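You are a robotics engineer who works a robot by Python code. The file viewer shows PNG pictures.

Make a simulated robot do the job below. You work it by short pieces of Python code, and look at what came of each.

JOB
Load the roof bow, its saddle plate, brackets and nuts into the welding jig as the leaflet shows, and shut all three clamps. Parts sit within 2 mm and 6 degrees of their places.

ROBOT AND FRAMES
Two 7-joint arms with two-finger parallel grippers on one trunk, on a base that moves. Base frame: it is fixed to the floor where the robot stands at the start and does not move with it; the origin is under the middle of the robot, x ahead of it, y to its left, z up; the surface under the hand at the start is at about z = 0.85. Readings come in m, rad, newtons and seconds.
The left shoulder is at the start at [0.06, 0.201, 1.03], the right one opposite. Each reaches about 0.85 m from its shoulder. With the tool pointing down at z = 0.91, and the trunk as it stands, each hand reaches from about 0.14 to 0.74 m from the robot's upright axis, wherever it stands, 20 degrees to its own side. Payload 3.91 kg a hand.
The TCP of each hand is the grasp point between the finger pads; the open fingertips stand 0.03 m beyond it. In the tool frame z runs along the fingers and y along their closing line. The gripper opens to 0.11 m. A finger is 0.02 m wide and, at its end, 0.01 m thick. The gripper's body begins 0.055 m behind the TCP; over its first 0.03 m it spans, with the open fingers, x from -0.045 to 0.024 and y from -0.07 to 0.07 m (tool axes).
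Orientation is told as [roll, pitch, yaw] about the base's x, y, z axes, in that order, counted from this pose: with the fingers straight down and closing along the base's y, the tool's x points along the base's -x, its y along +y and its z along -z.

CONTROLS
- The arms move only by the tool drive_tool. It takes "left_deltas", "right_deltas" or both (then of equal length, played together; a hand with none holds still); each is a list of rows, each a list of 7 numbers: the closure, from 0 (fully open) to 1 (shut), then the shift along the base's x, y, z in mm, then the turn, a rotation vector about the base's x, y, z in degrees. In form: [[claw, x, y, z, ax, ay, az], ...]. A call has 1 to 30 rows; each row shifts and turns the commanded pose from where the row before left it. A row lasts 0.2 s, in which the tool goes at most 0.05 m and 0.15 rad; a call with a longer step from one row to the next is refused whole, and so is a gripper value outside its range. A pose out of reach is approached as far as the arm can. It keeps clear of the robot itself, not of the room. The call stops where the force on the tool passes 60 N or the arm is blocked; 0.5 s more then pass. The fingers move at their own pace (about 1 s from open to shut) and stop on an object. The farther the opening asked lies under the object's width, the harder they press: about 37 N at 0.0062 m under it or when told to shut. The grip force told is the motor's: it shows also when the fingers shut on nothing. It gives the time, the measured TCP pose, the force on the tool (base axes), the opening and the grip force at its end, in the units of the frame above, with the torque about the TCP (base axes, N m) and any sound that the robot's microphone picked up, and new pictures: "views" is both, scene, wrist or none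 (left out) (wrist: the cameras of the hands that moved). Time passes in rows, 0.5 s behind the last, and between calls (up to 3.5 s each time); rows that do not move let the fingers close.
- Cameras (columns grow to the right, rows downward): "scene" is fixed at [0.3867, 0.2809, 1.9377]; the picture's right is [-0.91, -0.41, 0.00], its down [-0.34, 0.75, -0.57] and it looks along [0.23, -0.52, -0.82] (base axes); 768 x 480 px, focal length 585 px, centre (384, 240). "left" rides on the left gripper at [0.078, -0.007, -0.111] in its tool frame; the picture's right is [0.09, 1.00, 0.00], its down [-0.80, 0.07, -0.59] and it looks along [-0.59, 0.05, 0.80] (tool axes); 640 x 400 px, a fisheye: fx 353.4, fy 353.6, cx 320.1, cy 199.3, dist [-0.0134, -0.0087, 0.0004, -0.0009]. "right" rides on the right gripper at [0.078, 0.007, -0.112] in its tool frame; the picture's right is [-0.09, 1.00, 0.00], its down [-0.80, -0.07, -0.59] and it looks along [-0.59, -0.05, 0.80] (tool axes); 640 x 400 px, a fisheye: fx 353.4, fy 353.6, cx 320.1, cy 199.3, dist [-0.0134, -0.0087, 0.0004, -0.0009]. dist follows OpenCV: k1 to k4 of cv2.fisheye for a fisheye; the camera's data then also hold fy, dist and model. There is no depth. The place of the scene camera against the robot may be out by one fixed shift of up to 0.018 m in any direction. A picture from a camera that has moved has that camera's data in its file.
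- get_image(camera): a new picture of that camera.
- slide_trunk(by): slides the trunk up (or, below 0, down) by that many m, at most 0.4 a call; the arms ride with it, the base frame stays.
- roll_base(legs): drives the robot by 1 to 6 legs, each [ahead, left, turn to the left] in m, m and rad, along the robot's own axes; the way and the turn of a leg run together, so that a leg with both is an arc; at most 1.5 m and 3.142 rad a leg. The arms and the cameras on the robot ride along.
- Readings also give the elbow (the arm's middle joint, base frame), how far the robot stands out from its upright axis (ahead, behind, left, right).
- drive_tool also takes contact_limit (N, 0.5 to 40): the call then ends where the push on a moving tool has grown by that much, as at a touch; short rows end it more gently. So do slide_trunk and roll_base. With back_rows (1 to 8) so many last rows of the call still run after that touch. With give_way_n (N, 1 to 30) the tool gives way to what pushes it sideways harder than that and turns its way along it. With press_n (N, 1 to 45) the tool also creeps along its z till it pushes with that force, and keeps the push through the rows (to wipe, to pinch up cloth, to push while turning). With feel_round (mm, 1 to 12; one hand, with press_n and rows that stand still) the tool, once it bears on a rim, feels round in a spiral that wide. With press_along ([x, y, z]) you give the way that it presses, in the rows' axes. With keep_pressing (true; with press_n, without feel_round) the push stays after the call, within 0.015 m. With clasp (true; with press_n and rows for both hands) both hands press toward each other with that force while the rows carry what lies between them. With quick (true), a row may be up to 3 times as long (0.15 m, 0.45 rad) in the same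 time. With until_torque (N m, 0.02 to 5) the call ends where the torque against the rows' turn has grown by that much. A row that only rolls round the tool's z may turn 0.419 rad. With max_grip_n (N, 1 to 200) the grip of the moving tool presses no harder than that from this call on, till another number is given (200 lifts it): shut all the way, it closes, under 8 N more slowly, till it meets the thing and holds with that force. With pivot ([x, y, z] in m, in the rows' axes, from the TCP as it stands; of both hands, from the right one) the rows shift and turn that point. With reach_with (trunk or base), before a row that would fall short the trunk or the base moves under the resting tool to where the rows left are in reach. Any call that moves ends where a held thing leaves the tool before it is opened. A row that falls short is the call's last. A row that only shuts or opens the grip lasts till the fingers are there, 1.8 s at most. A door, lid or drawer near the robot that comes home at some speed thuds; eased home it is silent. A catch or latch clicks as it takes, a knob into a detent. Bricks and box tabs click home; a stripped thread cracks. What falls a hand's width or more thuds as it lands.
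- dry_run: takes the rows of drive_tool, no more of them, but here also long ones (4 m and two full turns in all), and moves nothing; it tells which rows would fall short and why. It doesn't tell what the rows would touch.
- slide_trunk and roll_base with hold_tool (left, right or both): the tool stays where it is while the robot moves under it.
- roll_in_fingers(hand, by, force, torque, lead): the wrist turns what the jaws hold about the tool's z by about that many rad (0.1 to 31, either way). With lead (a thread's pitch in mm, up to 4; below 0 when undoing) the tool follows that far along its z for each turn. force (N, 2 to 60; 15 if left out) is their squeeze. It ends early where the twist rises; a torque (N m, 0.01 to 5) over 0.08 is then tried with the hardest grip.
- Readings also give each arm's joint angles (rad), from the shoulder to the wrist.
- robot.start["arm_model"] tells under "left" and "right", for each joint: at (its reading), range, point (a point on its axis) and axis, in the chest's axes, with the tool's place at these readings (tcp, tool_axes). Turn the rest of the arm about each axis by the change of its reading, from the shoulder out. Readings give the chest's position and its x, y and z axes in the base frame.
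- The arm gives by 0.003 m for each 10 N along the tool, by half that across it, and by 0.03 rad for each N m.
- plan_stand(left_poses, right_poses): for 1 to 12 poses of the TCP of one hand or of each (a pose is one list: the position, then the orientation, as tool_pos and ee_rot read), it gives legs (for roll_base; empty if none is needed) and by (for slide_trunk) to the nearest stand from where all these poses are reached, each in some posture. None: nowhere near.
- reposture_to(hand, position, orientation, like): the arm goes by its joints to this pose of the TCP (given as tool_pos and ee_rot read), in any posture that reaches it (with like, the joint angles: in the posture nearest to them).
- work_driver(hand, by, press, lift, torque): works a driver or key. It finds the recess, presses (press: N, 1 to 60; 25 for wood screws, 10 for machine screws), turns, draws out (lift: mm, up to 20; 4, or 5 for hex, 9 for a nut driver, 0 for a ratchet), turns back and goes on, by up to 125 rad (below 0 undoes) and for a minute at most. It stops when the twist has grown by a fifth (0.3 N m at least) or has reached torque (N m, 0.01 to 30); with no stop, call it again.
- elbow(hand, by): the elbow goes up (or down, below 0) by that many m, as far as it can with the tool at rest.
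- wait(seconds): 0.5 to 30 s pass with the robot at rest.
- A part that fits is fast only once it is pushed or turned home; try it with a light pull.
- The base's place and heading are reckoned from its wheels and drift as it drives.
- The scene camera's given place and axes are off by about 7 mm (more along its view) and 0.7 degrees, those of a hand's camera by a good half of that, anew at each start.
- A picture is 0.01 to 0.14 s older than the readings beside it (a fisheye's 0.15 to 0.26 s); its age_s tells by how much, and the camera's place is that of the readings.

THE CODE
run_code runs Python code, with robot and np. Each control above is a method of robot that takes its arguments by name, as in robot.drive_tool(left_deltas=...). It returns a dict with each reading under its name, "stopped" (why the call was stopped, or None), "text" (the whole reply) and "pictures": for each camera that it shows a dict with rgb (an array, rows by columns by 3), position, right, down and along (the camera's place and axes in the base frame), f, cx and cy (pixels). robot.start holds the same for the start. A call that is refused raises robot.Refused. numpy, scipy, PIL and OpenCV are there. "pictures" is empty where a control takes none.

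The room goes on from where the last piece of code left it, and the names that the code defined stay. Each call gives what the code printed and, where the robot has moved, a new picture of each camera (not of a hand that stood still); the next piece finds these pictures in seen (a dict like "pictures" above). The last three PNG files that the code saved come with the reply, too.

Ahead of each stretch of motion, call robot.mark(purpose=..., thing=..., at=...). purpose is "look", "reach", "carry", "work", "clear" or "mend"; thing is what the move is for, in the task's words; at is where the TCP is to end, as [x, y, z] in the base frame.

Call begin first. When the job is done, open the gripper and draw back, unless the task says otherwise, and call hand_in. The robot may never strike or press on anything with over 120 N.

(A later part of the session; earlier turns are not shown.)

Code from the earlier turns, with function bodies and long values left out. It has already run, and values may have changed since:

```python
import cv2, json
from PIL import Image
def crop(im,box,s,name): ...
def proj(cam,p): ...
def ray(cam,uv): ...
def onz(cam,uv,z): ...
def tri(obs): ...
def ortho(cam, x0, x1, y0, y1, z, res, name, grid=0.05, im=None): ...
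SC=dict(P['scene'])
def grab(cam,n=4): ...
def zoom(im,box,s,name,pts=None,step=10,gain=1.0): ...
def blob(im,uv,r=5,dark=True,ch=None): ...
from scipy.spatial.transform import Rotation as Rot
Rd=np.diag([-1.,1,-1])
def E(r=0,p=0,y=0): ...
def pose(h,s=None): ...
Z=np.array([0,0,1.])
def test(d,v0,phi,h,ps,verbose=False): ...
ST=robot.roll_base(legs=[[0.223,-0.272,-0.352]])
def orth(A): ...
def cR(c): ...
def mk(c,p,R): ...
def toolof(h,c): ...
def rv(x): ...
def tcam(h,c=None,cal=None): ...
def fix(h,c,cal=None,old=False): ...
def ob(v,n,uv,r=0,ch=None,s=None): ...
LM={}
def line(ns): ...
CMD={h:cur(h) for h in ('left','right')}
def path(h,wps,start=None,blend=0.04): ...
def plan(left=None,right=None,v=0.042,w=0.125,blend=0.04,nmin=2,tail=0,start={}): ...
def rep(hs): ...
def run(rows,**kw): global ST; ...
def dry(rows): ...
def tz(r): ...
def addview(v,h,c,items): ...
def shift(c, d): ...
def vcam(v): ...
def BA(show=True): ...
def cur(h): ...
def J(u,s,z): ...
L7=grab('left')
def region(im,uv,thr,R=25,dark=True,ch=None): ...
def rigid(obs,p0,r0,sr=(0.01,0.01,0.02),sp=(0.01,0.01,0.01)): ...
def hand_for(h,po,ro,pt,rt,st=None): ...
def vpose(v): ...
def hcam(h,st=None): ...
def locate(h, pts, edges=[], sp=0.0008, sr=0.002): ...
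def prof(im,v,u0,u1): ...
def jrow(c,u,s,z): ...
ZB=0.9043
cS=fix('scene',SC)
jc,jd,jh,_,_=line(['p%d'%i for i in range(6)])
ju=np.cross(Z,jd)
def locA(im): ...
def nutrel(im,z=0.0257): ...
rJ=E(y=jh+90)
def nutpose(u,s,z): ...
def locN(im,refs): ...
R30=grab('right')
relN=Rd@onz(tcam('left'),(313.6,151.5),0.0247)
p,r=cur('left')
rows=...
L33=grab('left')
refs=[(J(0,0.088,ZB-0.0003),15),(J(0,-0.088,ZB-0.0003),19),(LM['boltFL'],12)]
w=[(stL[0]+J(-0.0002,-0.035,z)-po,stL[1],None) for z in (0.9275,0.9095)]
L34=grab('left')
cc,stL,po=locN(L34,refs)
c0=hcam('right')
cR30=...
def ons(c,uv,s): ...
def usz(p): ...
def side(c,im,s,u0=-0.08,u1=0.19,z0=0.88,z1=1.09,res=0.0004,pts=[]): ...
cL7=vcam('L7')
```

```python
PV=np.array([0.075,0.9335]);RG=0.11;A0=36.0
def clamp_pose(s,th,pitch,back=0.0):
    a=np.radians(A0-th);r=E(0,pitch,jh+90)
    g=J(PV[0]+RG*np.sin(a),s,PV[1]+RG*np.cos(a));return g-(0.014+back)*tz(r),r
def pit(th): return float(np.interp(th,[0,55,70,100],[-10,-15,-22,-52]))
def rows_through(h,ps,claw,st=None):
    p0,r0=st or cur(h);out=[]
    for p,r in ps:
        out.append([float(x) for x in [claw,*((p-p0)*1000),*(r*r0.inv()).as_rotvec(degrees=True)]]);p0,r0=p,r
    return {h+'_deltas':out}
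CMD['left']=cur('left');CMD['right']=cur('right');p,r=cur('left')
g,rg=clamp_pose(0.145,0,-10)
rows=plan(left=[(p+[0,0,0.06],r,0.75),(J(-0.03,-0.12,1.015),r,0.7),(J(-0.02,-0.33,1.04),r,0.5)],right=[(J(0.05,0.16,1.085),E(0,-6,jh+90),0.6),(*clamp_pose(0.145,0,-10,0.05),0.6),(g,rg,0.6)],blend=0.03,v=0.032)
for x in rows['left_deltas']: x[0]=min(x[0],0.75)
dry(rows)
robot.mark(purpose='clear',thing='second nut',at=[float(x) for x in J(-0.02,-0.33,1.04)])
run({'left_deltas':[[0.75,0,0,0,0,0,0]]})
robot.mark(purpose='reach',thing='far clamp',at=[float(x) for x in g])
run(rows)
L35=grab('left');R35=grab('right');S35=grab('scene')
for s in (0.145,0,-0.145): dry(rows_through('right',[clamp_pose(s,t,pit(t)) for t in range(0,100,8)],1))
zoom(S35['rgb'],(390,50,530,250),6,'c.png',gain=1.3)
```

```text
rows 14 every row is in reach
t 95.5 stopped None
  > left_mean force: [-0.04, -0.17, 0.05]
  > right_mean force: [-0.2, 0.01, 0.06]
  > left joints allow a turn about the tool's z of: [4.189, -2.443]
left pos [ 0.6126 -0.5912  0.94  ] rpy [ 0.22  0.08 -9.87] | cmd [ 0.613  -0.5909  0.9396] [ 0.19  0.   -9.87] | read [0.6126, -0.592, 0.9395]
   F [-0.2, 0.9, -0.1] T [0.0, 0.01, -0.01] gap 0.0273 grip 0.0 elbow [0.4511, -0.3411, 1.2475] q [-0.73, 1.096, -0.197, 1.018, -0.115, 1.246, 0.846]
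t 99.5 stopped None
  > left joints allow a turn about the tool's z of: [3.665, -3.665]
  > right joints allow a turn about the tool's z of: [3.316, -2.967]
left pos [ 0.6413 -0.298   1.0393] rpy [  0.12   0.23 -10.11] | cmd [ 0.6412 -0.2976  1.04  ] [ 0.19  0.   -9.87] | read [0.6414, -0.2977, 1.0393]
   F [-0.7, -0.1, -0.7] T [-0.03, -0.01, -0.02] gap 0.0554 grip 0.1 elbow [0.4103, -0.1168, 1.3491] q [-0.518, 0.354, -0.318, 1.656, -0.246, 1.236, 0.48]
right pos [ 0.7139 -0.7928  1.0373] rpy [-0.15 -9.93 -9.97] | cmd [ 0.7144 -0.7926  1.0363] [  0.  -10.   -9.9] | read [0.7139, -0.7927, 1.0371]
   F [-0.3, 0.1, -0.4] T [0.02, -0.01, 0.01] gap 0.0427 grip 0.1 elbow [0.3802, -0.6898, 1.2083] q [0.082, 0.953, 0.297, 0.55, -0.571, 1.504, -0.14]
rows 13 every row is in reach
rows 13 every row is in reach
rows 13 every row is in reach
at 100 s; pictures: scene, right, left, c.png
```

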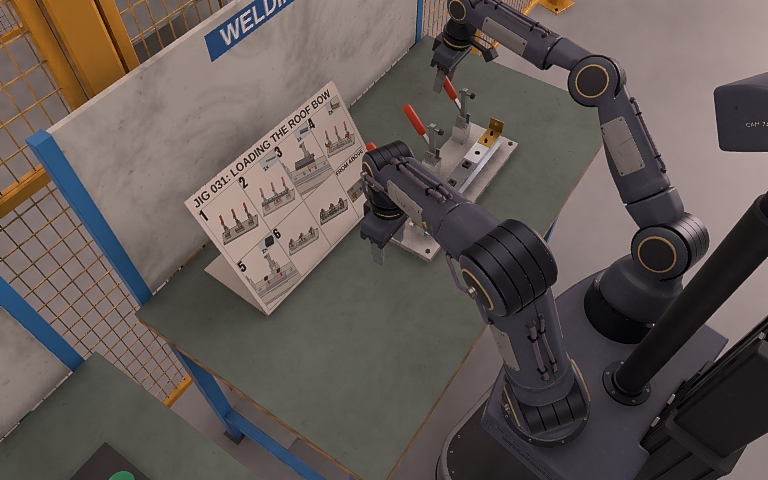

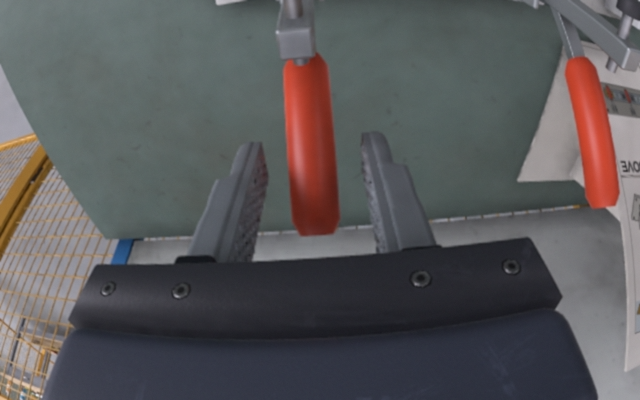

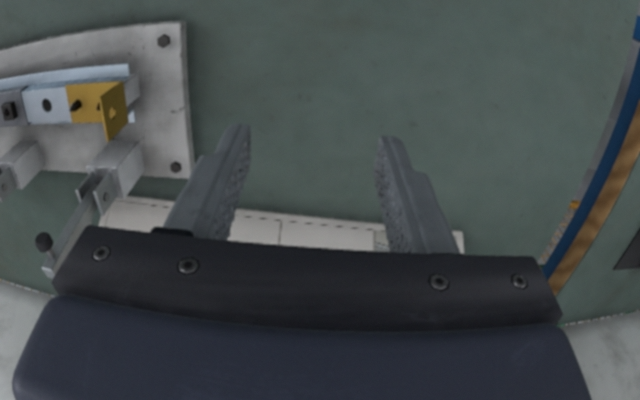

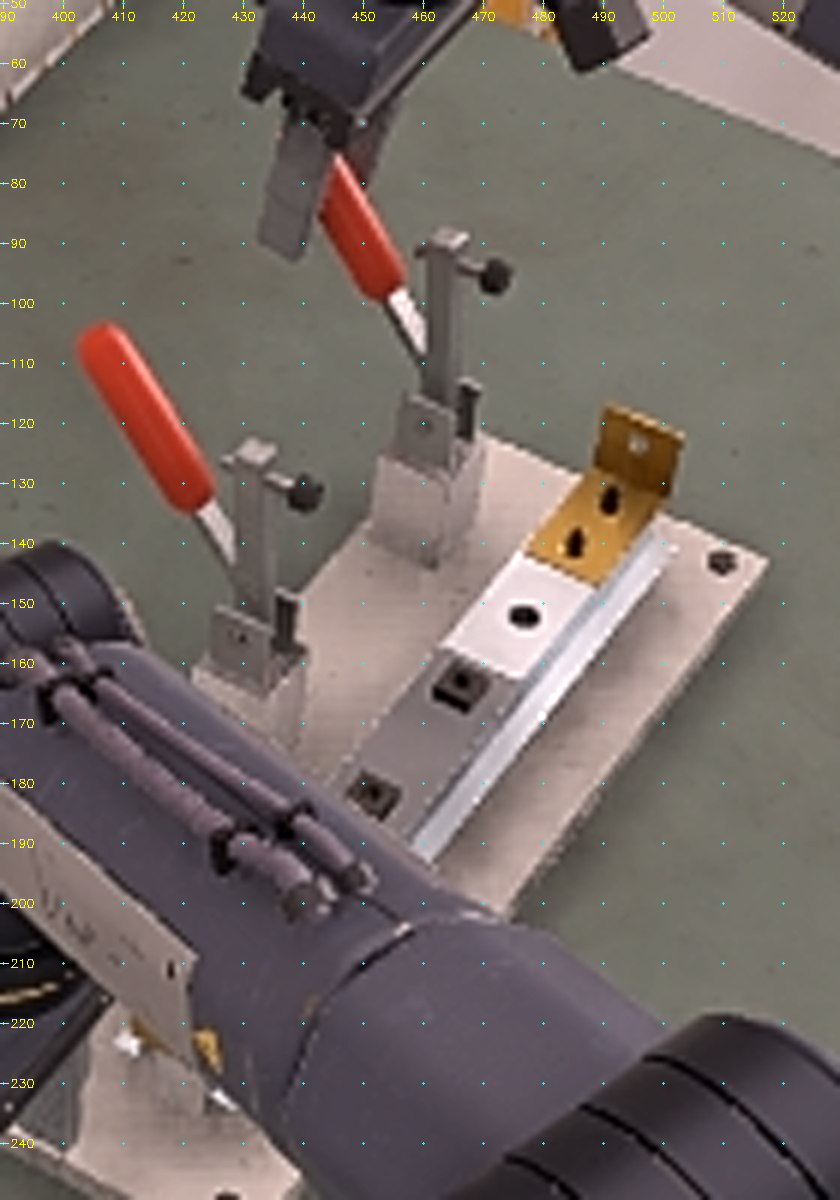

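```python
robot.mark(purpose='work',thing='far clamp',at=[float(x) for x in clamp_pose(0.145,95,pit(95))[0]])
run({'right_deltas':[[0.8,0,0,0,0,0,0],[1,0,0,0,0,0,0]]},max_grip_n=14)
assert ST['right_finger_gap']>0.01
run(rows_through('right',[clamp_pose(0.145,t,pit(t)) for t in (3,8,15,22,29,36,43,50,57,63,68,72)],1))
R36=grab('right');S36=grab('scene')
def hpts(th): return [(PV[0]+r*np.sin(np.radians(a-th)),PV[1]+r*np.cos(np.radians(a-th))) for r,a in ((0.131,36.5),(0.0587,34),(0.0785,-11),(0.085,5))]
Image.fromarray(np.hstack([side(cS,S35,0.145,pts=hpts(0)),side(cS,S36,0.145,pts=hpts(72))])).save('a.png')
```

```text
t 102.6 stopped None
  > left_mean force: [-0.08, -0.05, 0.02]
  > right_mean force: [-0.07, 0.07, 0.18]
  > right joints allow a turn about the tool's z of: [3.316, -2.967]
right pos [ 0.713  -0.7914  1.036 ] rpy [ -0.12  -9.93 -10.04] | cmd [ 0.7144 -0.7926  1.0363] [  0.  -10.   -9.9] | read [0.7127, -0.7917, 1.0355]
   F [-1.1, 1.3, -0.3] T [0.01, -0.02, 0.01] gap 0.0197 grip 11.6 elbow [0.3803, -0.6866, 1.2084] q [0.082, 0.949, 0.297, 0.557, -0.569, 1.501, -0.136]
t 105.7 stopped None
  > right joints allow a turn about the tool's z of: [3.316, -3.316]
right pos [ 0.5837 -0.7692  1.0392] rpy [ -0.14 -24.51  -9.48] | cmd [ 0.5852 -0.771   1.0356] [  0.08 -24.07  -9.75] | read [0.5838, -0.7692, 1.0387]
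   F [-0.1, 4.5, 5.1] T [-0.17, -0.1, -0.05] gap 0.0198 grip 12.1 elbow [0.2046, -0.6929, 1.3131] q [0.379, 0.361, 0.384, 1.548, -0.48, 0.86, -0.061]
at 106 s; pictures: scene, right, a.png
```

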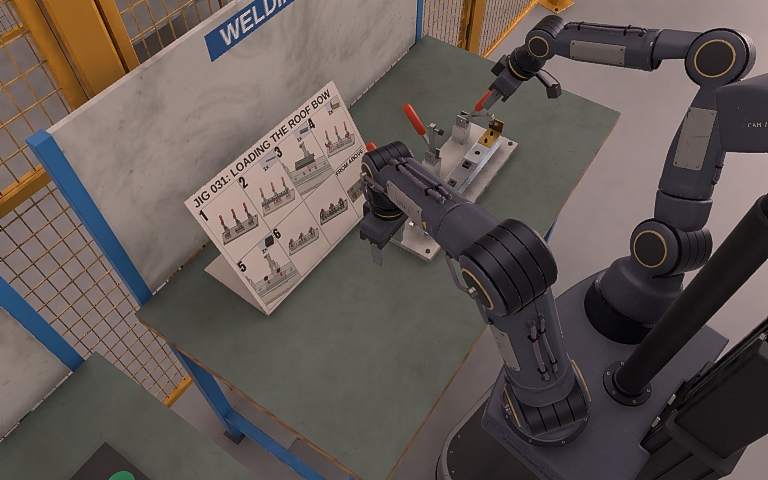

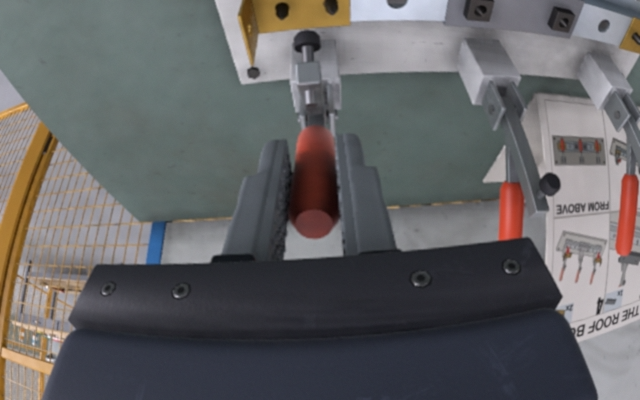

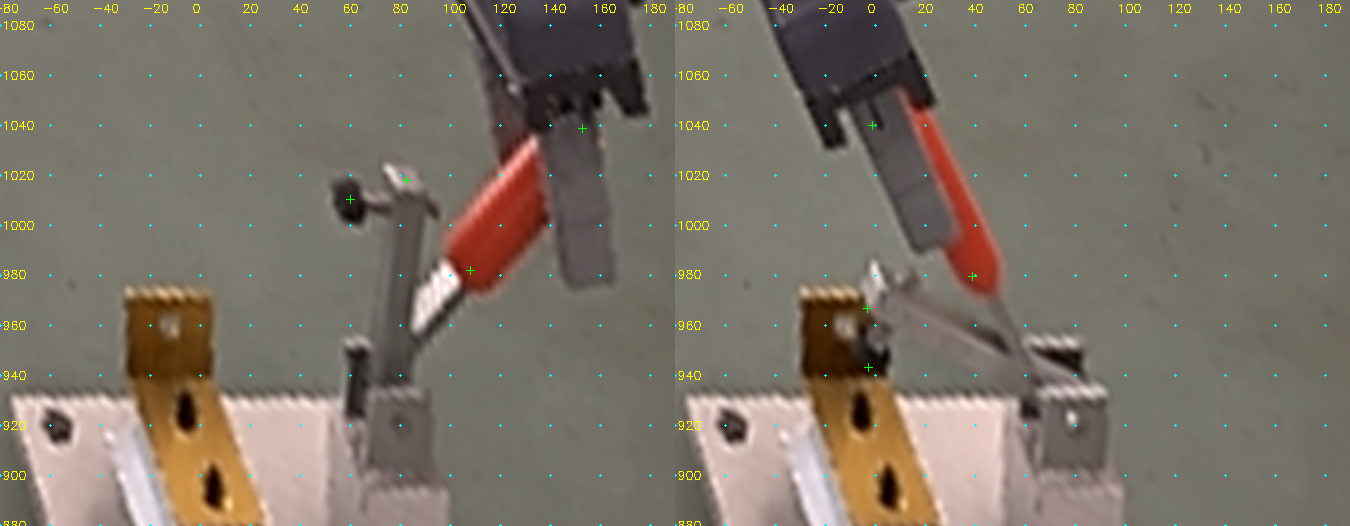

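```python
print(onz(tcam('right'),(314,223),-0.006))
cc=hcam('right')
def cpts(s,th): return np.array([J(u,s,z) for u,z in hpts(th)])
for th in (64,66,68,70,72): print(th,np.round(proj(cc,cpts(0.145,th)),1).tolist())
zoom(R36['rgb'],(230,0,400,260),4,'a.png',proj(cc,cpts(0.145,68)),gain=1.3)
zoom(R36['rgb'][::-1,::-1],(0,60,120,310),4,'b.png',step=500,gain=1.2)
```

```text
[-0.009  0.    -0.006]
64 [[313.5, 231.0], [315.3, 145.8], [305.9, 45.8], [307.1, 79.1]]
66 [[312.4, 221.4], [314.9, 142.4], [305.8, 42.0], [306.7, 73.3]]
68 [[311.2, 211.3], [314.6, 138.9], [305.6, 38.3], [306.3, 67.7]]
70 [[310.0, 200.5], [314.3, 135.4], [305.5, 34.8], [306.0, 62.3]]
72 [[308.8, 189.2], [314.0, 131.8], [305.4, 31.5], [305.7, 57.0]]
at 106 s; pictures: a.png, b.png
```

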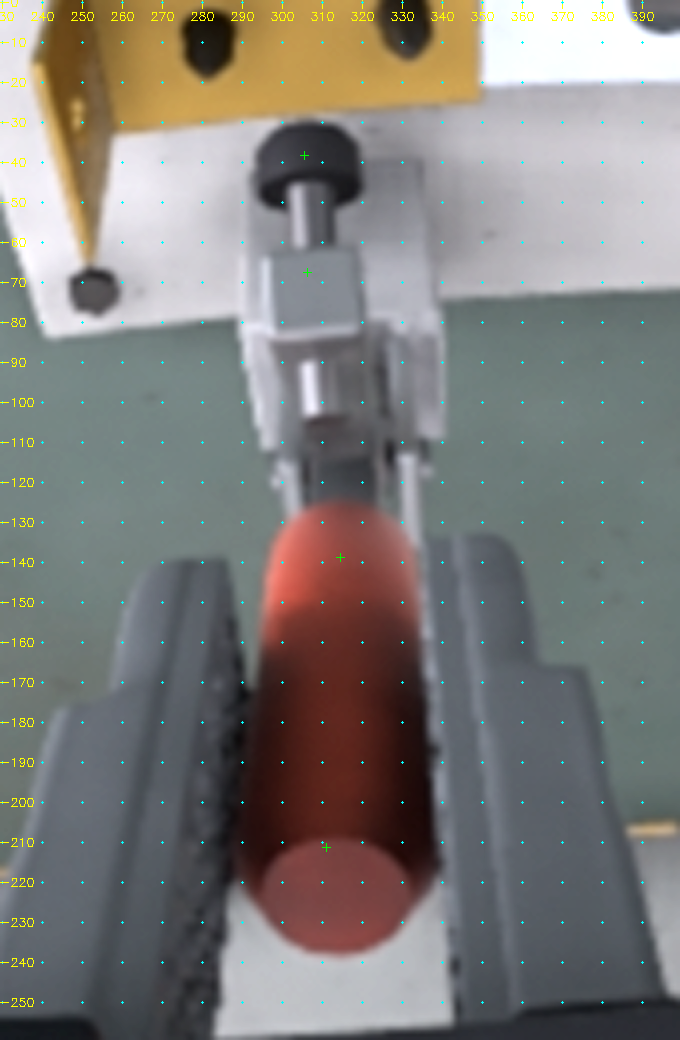

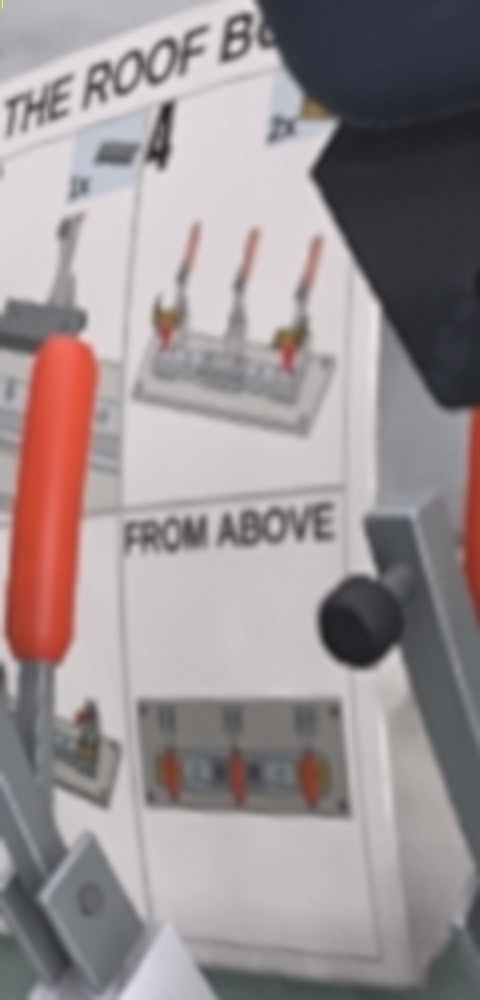

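```python
CMD['right']=cur('right')
g,rg=clamp_pose(0.144,66,-22)
robot.mark(purpose='mend',thing='grip on the far clamp',at=[float(x) for x in g])
rows=plan(right=[(g,rg,0.76)],v=0.01,nmin=2)
for x in rows['right_deltas']: x[0]=0.76
rows['right_deltas']=[[0.76,0,0,0,0,0,0]]+rows['right_deltas']
run(rows)
run({'right_deltas':[[1,0,0,0,0,0,0]]},max_grip_n=200)
R37=grab('right')
zoom(R37['rgb'],(230,0,400,260),4,'a.png',proj(hcam('right'),cpts(0.145,66)),gain=1.3)
```

```text
t 108.4 stopped None
  > right joints allow a turn about the tool's z of: [4.014, -3.316]
right pos [ 0.5941 -0.7729  1.0389] rpy [  0.11 -21.48 -10.11] | cmd [ 0.5939 -0.7705  1.0417] [ -0.  -22.   -9.9] | read [0.5942, -0.7736, 1.0394]
   F [0.2, -0.7, -0.3] T [0.02, -0.01, -0.03] gap 0.0269 grip 0.2 elbow [0.2222, -0.6955, 1.3076] q [0.342, 0.412, 0.372, 1.47, -0.496, 0.944, -0.044]
t 109.2 stopped None
  > left_mean force: [0.35, -0.32, -0.1]
  > right_mean force: [0.05, 1.74, 0.14]
  > right joints allow a turn about the tool's z of: [4.014, -3.316]
right pos [ 0.5939 -0.771   1.0385] rpy [  0.16 -21.43 -10.  ] | cmd [ 0.5939 -0.7705  1.0417] [ -0.  -22.   -9.9] | read [0.5947, -0.7715, 1.0388]
   F [-0.3, 2.2, -0.2] T [0.02, 0.06, 0.02] gap 0.0196 grip 37.1 elbow [0.222, -0.696, 1.3059] q [0.34, 0.414, 0.374, 1.468, -0.496, 0.948, -0.042]
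at 109 s; pictures: scene, right, a.png
```

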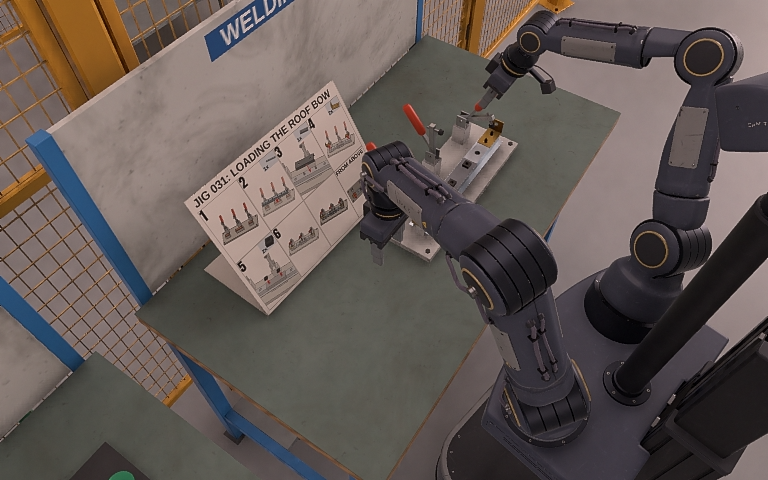

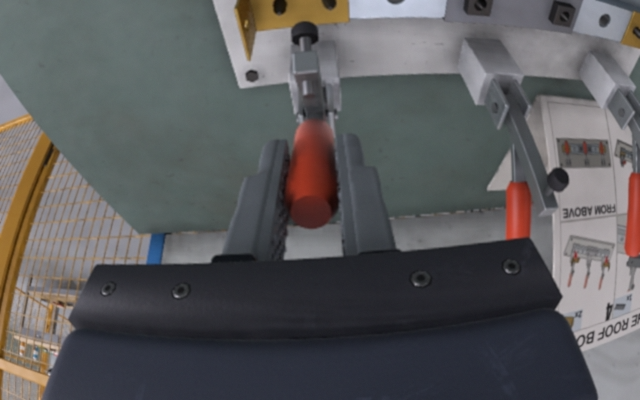

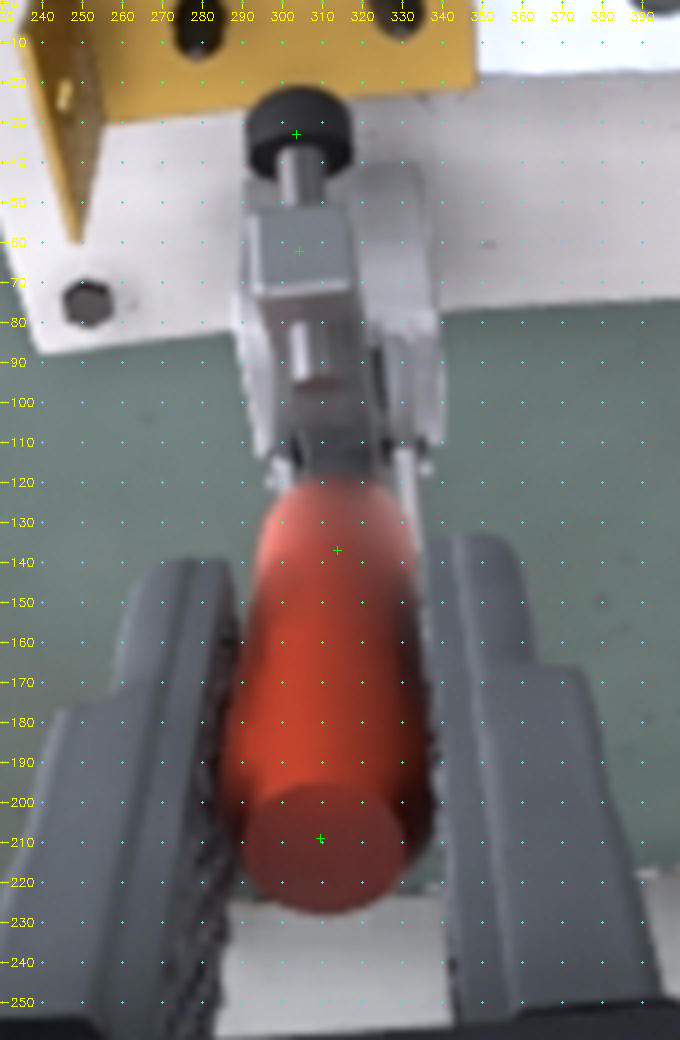

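```python
def about(h,angs,s):
    p,r=cur(h);o=J(PV[0],s,PV[1]);out=[]
    for a in angs:
        Q=Rot.from_rotvec(jd*np.radians(a));out.append((o+Q.apply(p-o),Q*r))
    return out
ps_=about('right',[3,7,11,15,19,22,25,27,29,31,33],0.145);print(usz(ps_[-1][0]),ps_[-1][1].as_euler('xyz',degrees=True))
assert usz(ps_[-1][0])[0]<-0.02
CMD['right']=cur('right')
robot.mark(purpose='work',thing='far clamp',at=[float(x) for x in ps_[-3][0]])
run(rows_through('right',ps_,1),contact_limit=32)
R38=grab('right');S38=grab('scene')
cc=hcam('right')
for th in (85,90,93,95,97): print(th,np.round(proj(cc,cpts(0.145,th)),1).tolist())
zoom(R38['rgb'],(230,0,400,260),4,'a.png',proj(cc,cpts(0.145,95)),gain=1.3)
Image.fromarray(side(cS,S38,0.145,res=0.00025,pts=hpts(95))).save('b.png')
```

```text
[-0.0326  0.1445  0.9888] [  0.2559 -54.4297 -10.0605]
t 112.5 stopped None
  > right joints allow a turn about the tool's z of: [6.109, -3.665]
  > heard: click
right pos [ 0.5521 -0.7639  0.9976] rpy [  0.07 -55.22 -10.16] | cmd [ 0.5471 -0.7629  0.9888] [  0.26 -54.43 -10.06] | read [0.5517, -0.7641, 0.9982]
   F [11.4, 2.6, 17.4] T [0.47, -0.1, 0.67] gap 0.0197 grip 37.2 elbow [0.1459, -0.7009, 1.3117] q [0.906, 0.279, 0.688, 2.075, -0.326, -0.086, -0.342]
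85 [[316.1, 252.0], [315.3, 142.4], [303.8, 41.2], [305.9, 82.4]]
90 [[313.0, 231.8], [314.3, 134.0], [303.1, 29.8], [304.6, 66.4]]
93 [[311.0, 217.6], [313.7, 128.7], [302.8, 23.5], [303.9, 57.2]]
95 [[309.6, 207.2], [313.4, 125.1], [302.6, 19.6], [303.5, 51.2]]
97 [[308.2, 196.1], [313.0, 121.4], [302.4, 15.9], [303.0, 45.4]]
at 112 s; pictures: scene, right, a.png, b.png
```

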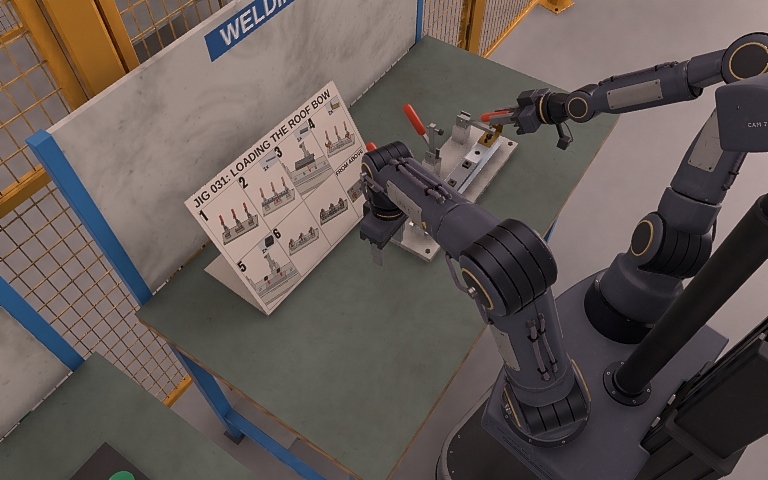

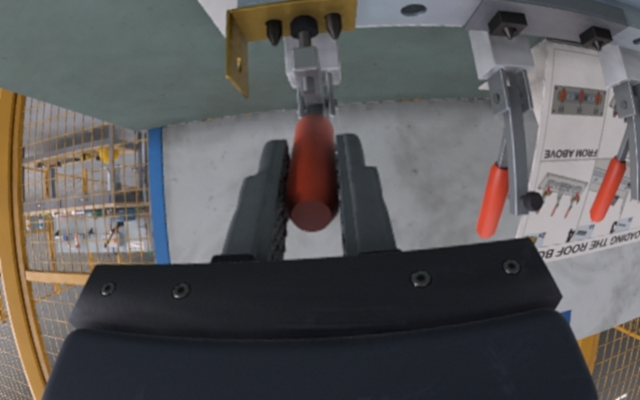

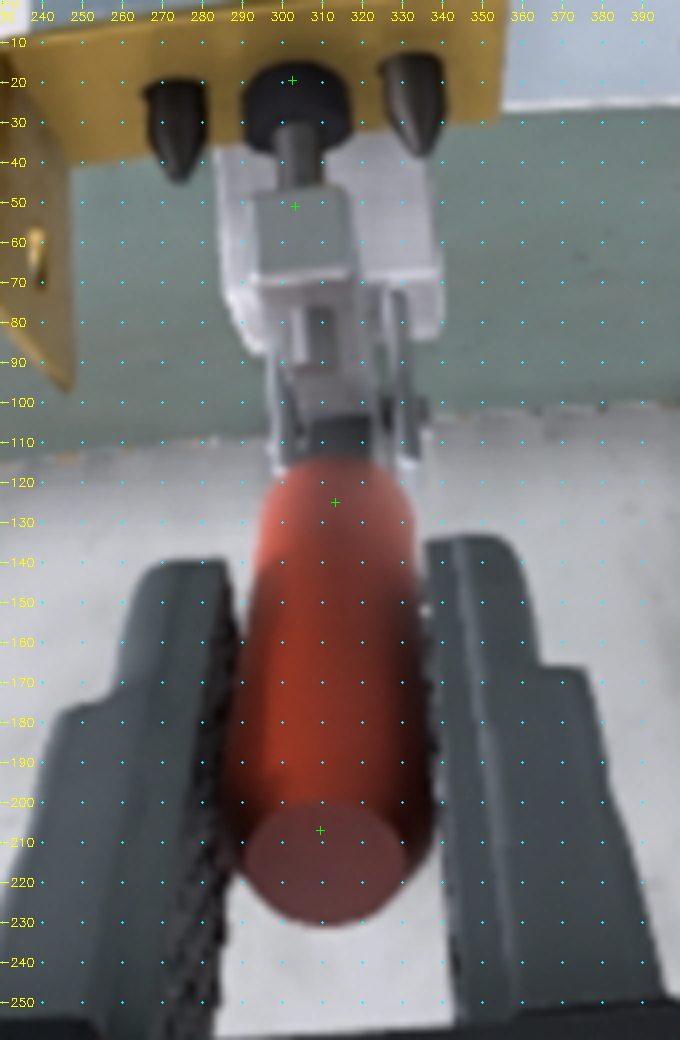

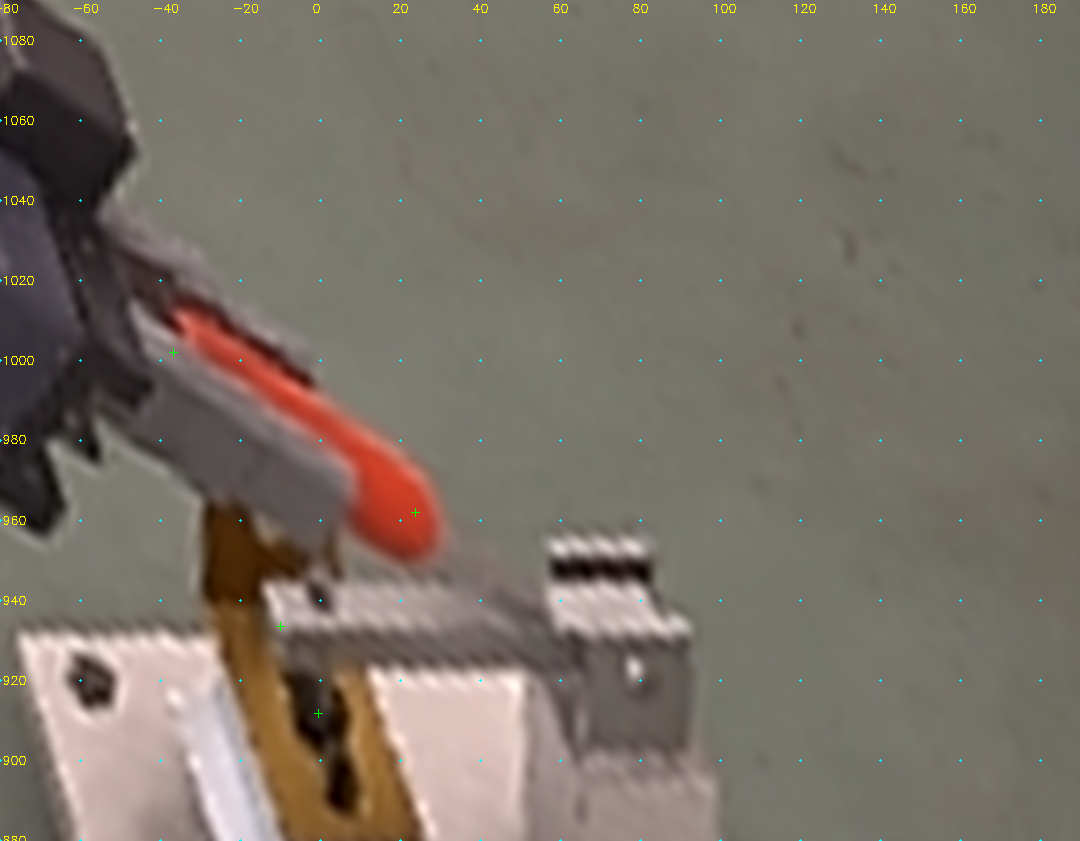

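```python
RG=0.107
def leave(name):
    p,r=cur('right');d=(p-CMD['right'][0])*1000*0.85
    robot.mark(purpose='clear',thing=name,at=[float(x) for x in p])
    run({'right_deltas':[[1,*[float(x) for x in d],0,0,0],[0.6,0,0,0,0,0,0]]})
    CMD['right']=cur('right')
def toclamp(s,name):
    p,r=cur('right');g,rg=clamp_pose(s,-3.5,-10)
    rows=plan(right=[(p-0.035*tz(r)+0.04*Z,E(0,-46,jh+90),0.6),(J(0.03,s+0.03,1.09),E(0,-20,jh+90),0.6),(*clamp_pose(s,-3.5,-10,0.055),0.6),(g,rg,0.6)],blend=0.03,v=0.034)
    dry(rows)
    robot.mark(purpose='reach',thing=name,at=[float(x) for x in g]);run(rows)
leave('far clamp')
toclamp(-0.0005,'middle clamp')
R39=grab('right');S39=grab('scene')
Image.fromarray(side(cS,S39,0.145,res=0.0003,pts=hpts(95))).save('b.png')
```

```text
t 113.4 stopped None
  > right joints allow a turn about the tool's z of: [6.109, -3.665]
right pos [ 0.5515 -0.7659  0.9964] rpy [  0.32 -54.63 -10.3 ] | cmd [ 0.5513 -0.7637  0.9963] [  0.26 -54.43 -10.06] | read [0.5511, -0.7659, 0.9974]
   F [-0.3, -0.1, 0.4] T [0.0, -0.01, -0.03] gap 0.0438 grip 0.0 elbow [0.1449, -0.7003, 1.3137] q [0.904, 0.278, 0.688, 2.068, -0.326, -0.066, -0.339]
rows 13 every row is in reach
t 116.6 stopped None
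  > right joints allow a turn about the tool's z of: [2.793, -3.316]
right pos [ 0.7424 -0.6489  1.03  ] rpy [ 0.05 -9.79 -9.75] | cmd [ 0.7428 -0.6498  1.0299] [ -0.  -10.   -9.9] | read [0.7426, -0.6489, 1.0299]
   F [-0.3, -0.1, 0.2] T [-0.01, 0.02, 0.0] gap 0.0438 grip 0.1 elbow [0.3956, -0.6685, 1.2094] q [0.007, 0.983, 0.663, 0.78, -0.899, 1.487, 0.26]
at 117 s; pictures: scene, right, b.png
```

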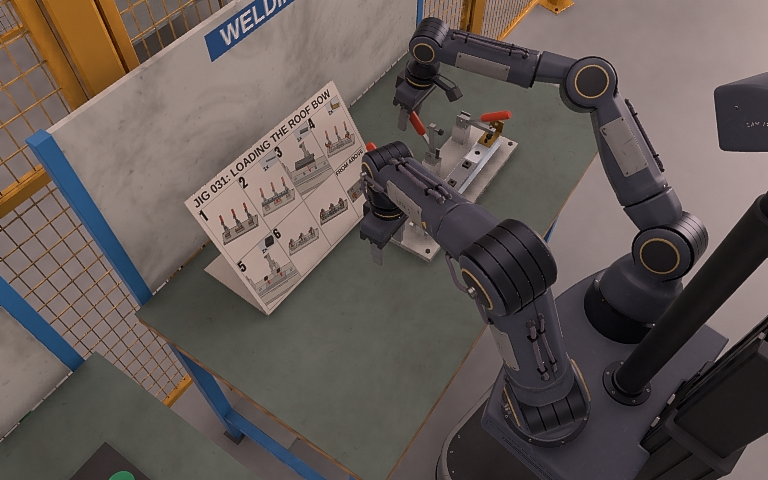

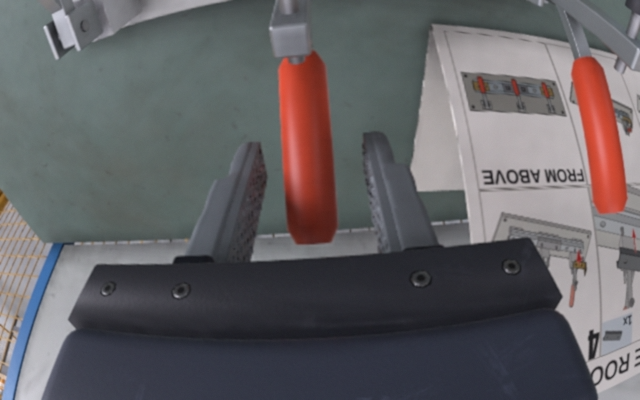

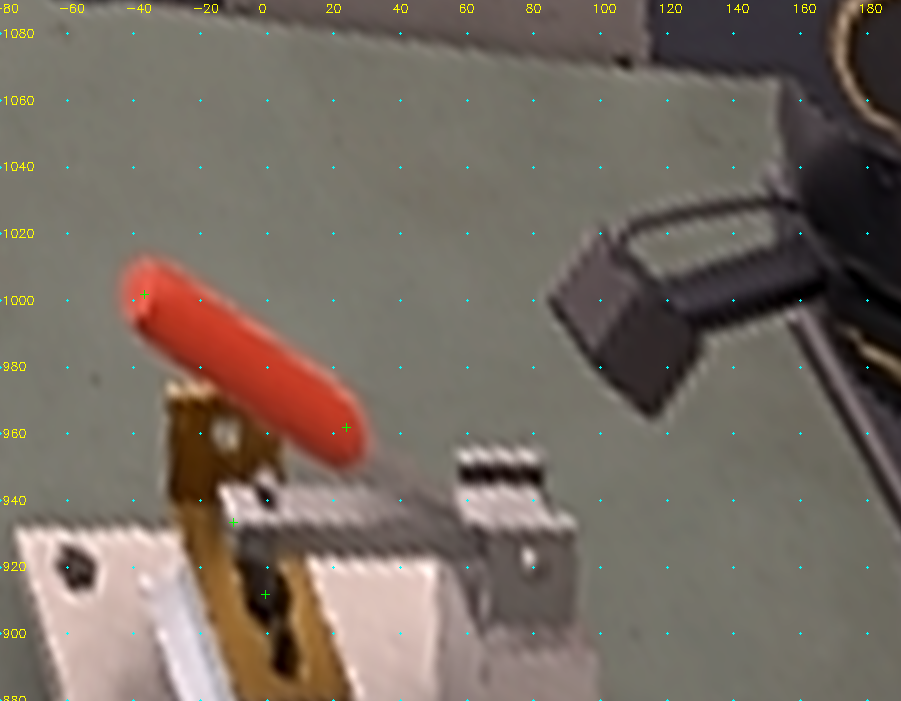

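```python
def swing(s,name):
    robot.mark(purpose='work',thing=name,at=[float(x) for x in clamp_pose(s,95,-50)[0]])
    run({'right_deltas':[[0.8,0,0,0,0,0,0],[1,0,0,0,0,0,0]]},max_grip_n=18)
    assert ST['right_finger_gap']>0.015
    run(rows_through('right',[clamp_pose(s,t,pit(t)) for t in (0,5,12,19,26,33,40,47,54,60,65,69)],1))
swing(0.0,'middle clamp')
R40=grab('right');cc=hcam('right')
for th in (64,66,68,70): print(th,np.round(proj(cc,cpts(0,th)),1).tolist())
zoom(R40['rgb'],(230,0,400,260),4,'a.png',proj(cc,cpts(0,68)),gain=1.3)
```

```text
t 118.3 stopped None
  > left_mean force: [-0.05, -0.09, 0.32]
  > right_mean force: [0.27, -0.23, 0.01]
  > right joints allow a turn about the tool's z of: [2.793, -3.316]
right pos [ 0.7429 -0.6493  1.0305] rpy [  0.31 -10.04  -9.8 ] | cmd [ 0.7428 -0.6498  1.0299] [ -0.  -10.   -9.9] | read [0.7425, -0.649, 1.0298]
   F [0.8, -0.5, 0.1] T [-0.03, 0.02, 0.04] gap 0.0195 grip 18.1 elbow [0.396, -0.6711, 1.208] q [0.009, 0.983, 0.665, 0.782, -0.897, 1.482, 0.26]
t 121.2 stopped None
  > right joints allow a turn about the tool's z of: [2.618, -3.665]
right pos [ 0.6167 -0.6274  1.0351] rpy [ -0.06 -21.71  -9.94] | cmd [ 0.6154 -0.6287  1.0356] [ -0.29 -21.49 -10.  ] | read [0.6167, -0.6272, 1.0357]
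   F [2.1, -1.3, 0.4] T [0.57, -0.28, 0.15] gap 0.0196 grip 19.3 elbow [0.2475, -0.7017, 1.2959] q [0.288, 0.494, 0.744, 1.637, -0.862, 1.016, 0.541]
64 [[310.6, 231.6], [314.3, 147.8], [304.0, 43.4], [304.9, 75.8]]
66 [[309.3, 221.0], [314.0, 144.2], [303.9, 39.6], [304.5, 69.9]]
68 [[307.9, 209.7], [313.6, 140.5], [303.8, 36.0], [304.1, 64.3]]
70 [[306.5, 197.8], [313.2, 136.8], [303.7, 32.6], [303.8, 58.8]]
at 121 s; pictures: scene, right, a.png
```

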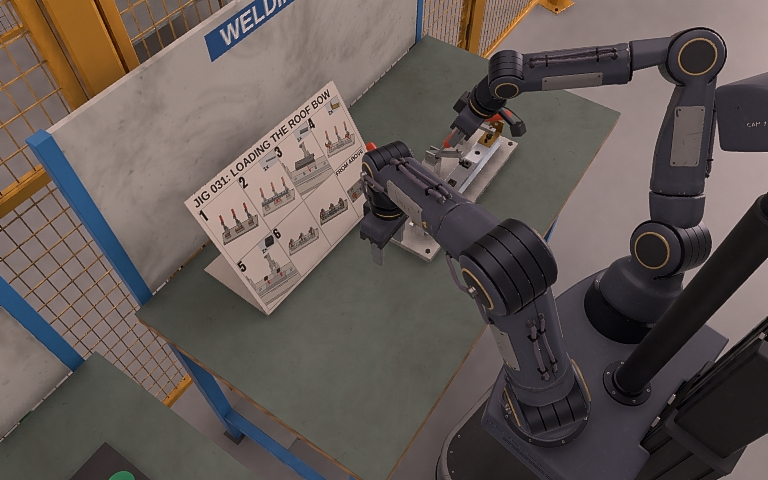

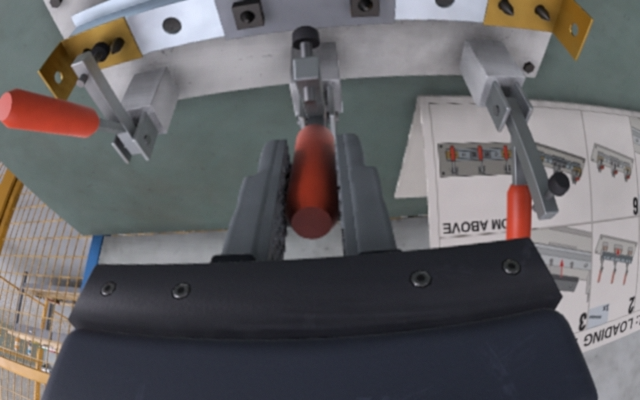

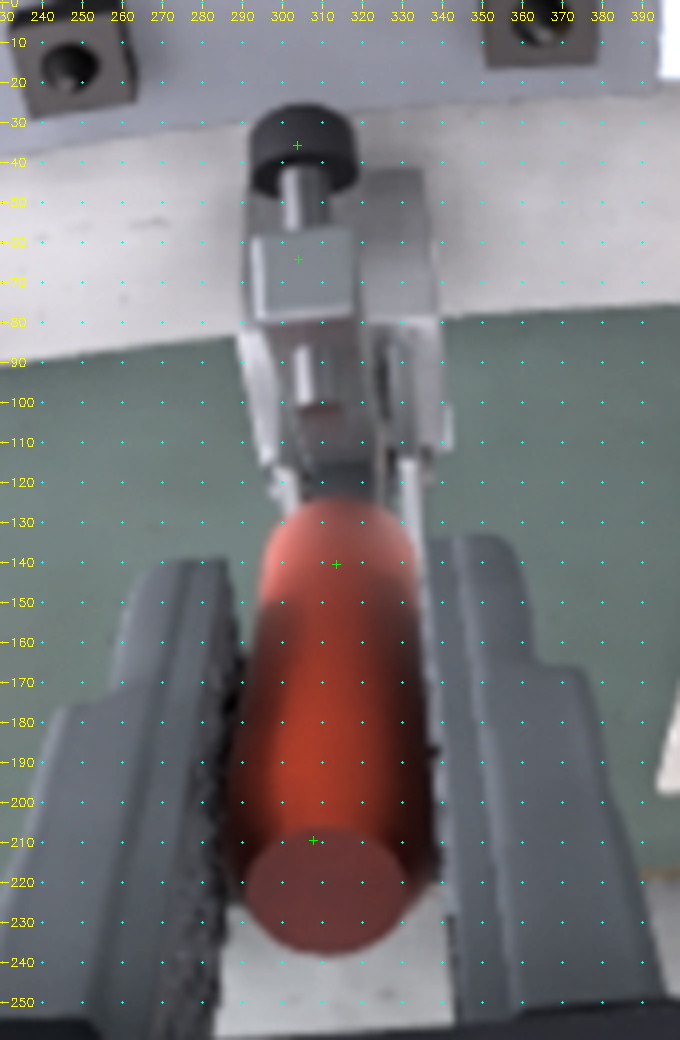

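```python
print(onz(tcam('right'),(311,222),-0.01))
def home(s):
    rows=rows_through('right',about('right',[2,6,10,14,18,21,24,27,29,31,32.5],s),1);dry(rows)
    run(rows,contact_limit=32,max_grip_n=200)
home(0)
R41=grab('right');S41=grab('scene')
cc=hcam('right')
zoom(R41['rgb'],(220,0,400,260),4,'a.png',proj(cc,cpts(0,95)),gain=1.3)
Image.fromarray(side(cS,S41,0,res=0.0003,pts=hpts(95))).save('b.png')
```

```text
[-0.0051 -0.0006 -0.01  ]
rows 11 every row is in reach
t 124.4 stopped None
  > right joints allow a turn about the tool's z of: [2.443, -5.585]
  > heard: click
right pos [ 0.5768 -0.6209  0.9942] rpy [ -0.33 -54.87  -9.68] | cmd [ 0.5712 -0.621   0.9862] [ -0.2  -53.99 -10.06] | read [0.5761, -0.6213, 0.9939]
   F [12.7, -2.5, 16.8] T [0.34, -0.02, 0.63] gap 0.0195 grip 36.5 elbow [0.1958, -0.6872, 1.3191] q [0.414, 0.328, 0.639, 2.257, -2.346, 0.482, 1.974]
at 124 s; pictures: scene, right, a.png, b.png
```

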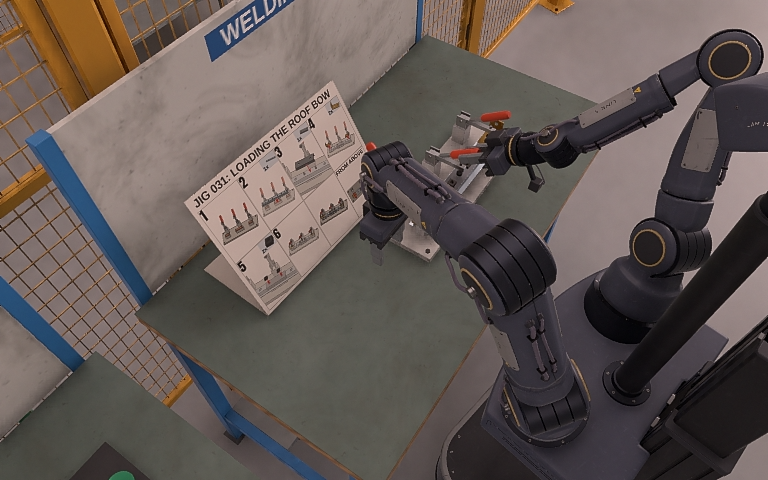

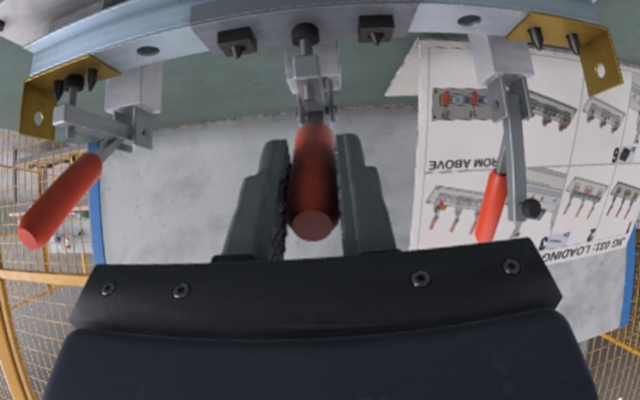

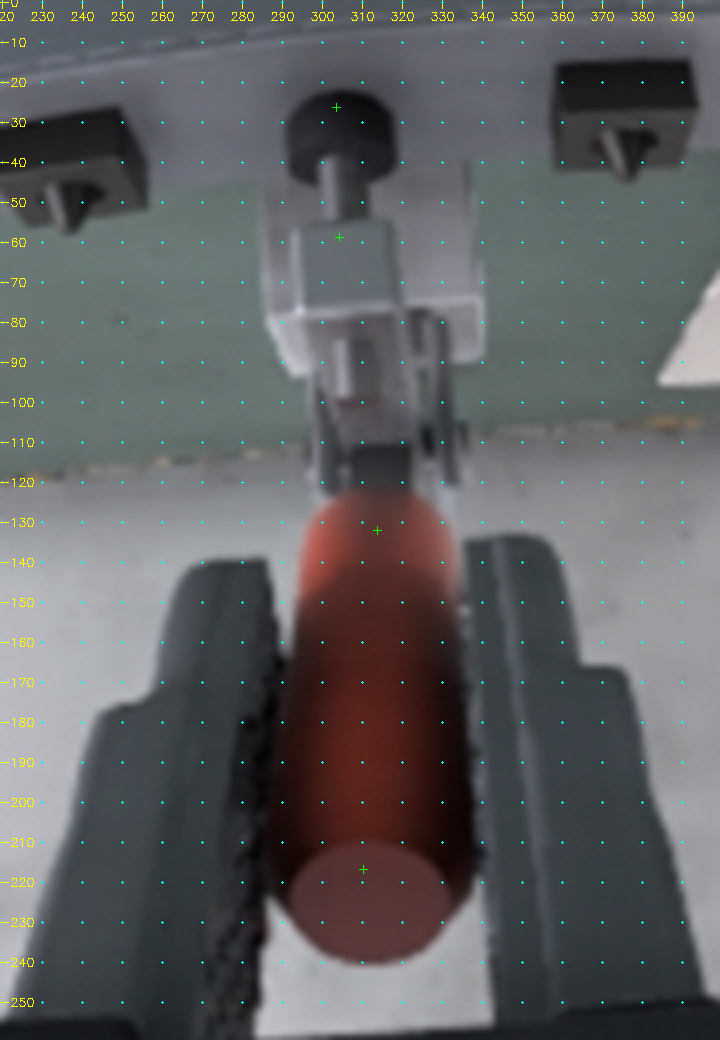

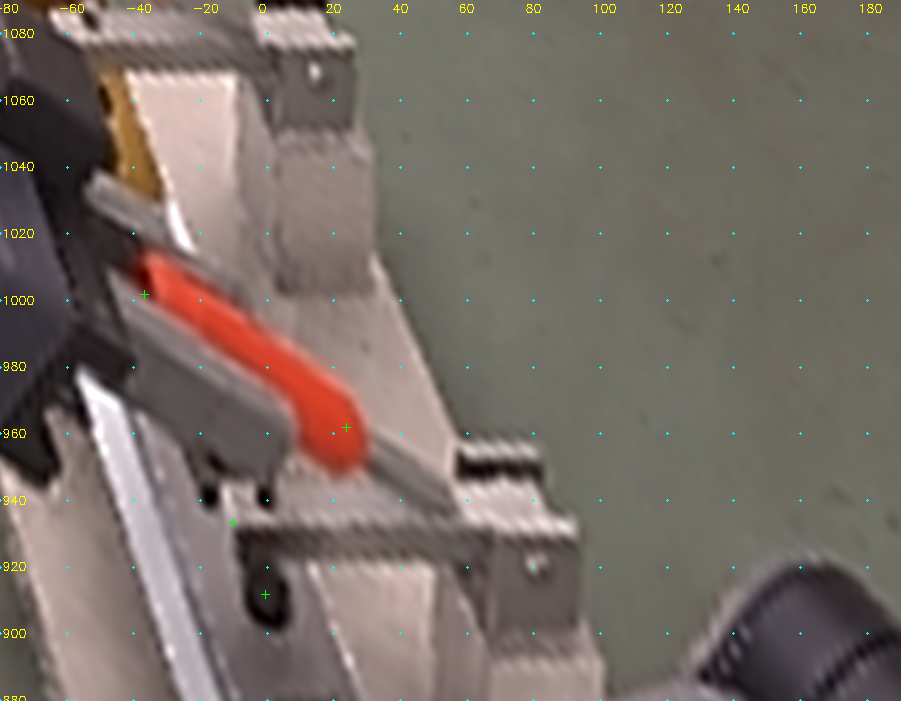

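```python
leave('middle clamp')
toclamp(-0.1448,'near clamp')
dry(rows_through('right',[clamp_pose(-0.145,t,pit(t)) for t in range(0,101,10)],1))
```

```text
t 126.0 stopped None
  > right joints allow a turn about the tool's z of: [2.443, -5.585]
right pos [ 0.5764 -0.6205  0.9917] rpy [  0.07 -54.1  -10.43] | cmd [ 0.5759 -0.621   0.993 ] [ -0.2  -53.99 -10.06] | read [0.5763, -0.6207, 0.9918]
   F [-0.3, 0.2, 0.1] T [-0.02, -0.04, -0.02] gap 0.0439 grip 0.1 elbow [0.1942, -0.6884, 1.3204] q [0.396, 0.33, 0.628, 2.25, -2.304, 0.482, 1.95]
rows 13 every row is in reach
t 129.2 stopped None
  > right joints allow a turn about the tool's z of: [2.618, -3.491]
right pos [ 0.766  -0.5066  1.0305] rpy [ 0.12 -9.95 -9.65] | cmd [ 0.7676 -0.5077  1.0299] [ -0.  -10.   -9.9] | read [0.7662, -0.5071, 1.0311]
   F [1.0, 0.1, 0.5] T [0.0, 0.0, 0.02] gap 0.0439 grip 0.0 elbow [0.4313, -0.589, 1.2089] q [-0.274, 1.087, 0.572, 0.705, -0.862, 1.496, 0.461]
rows 11 every row is in reach
at 129 s; pictures: scene, right
```

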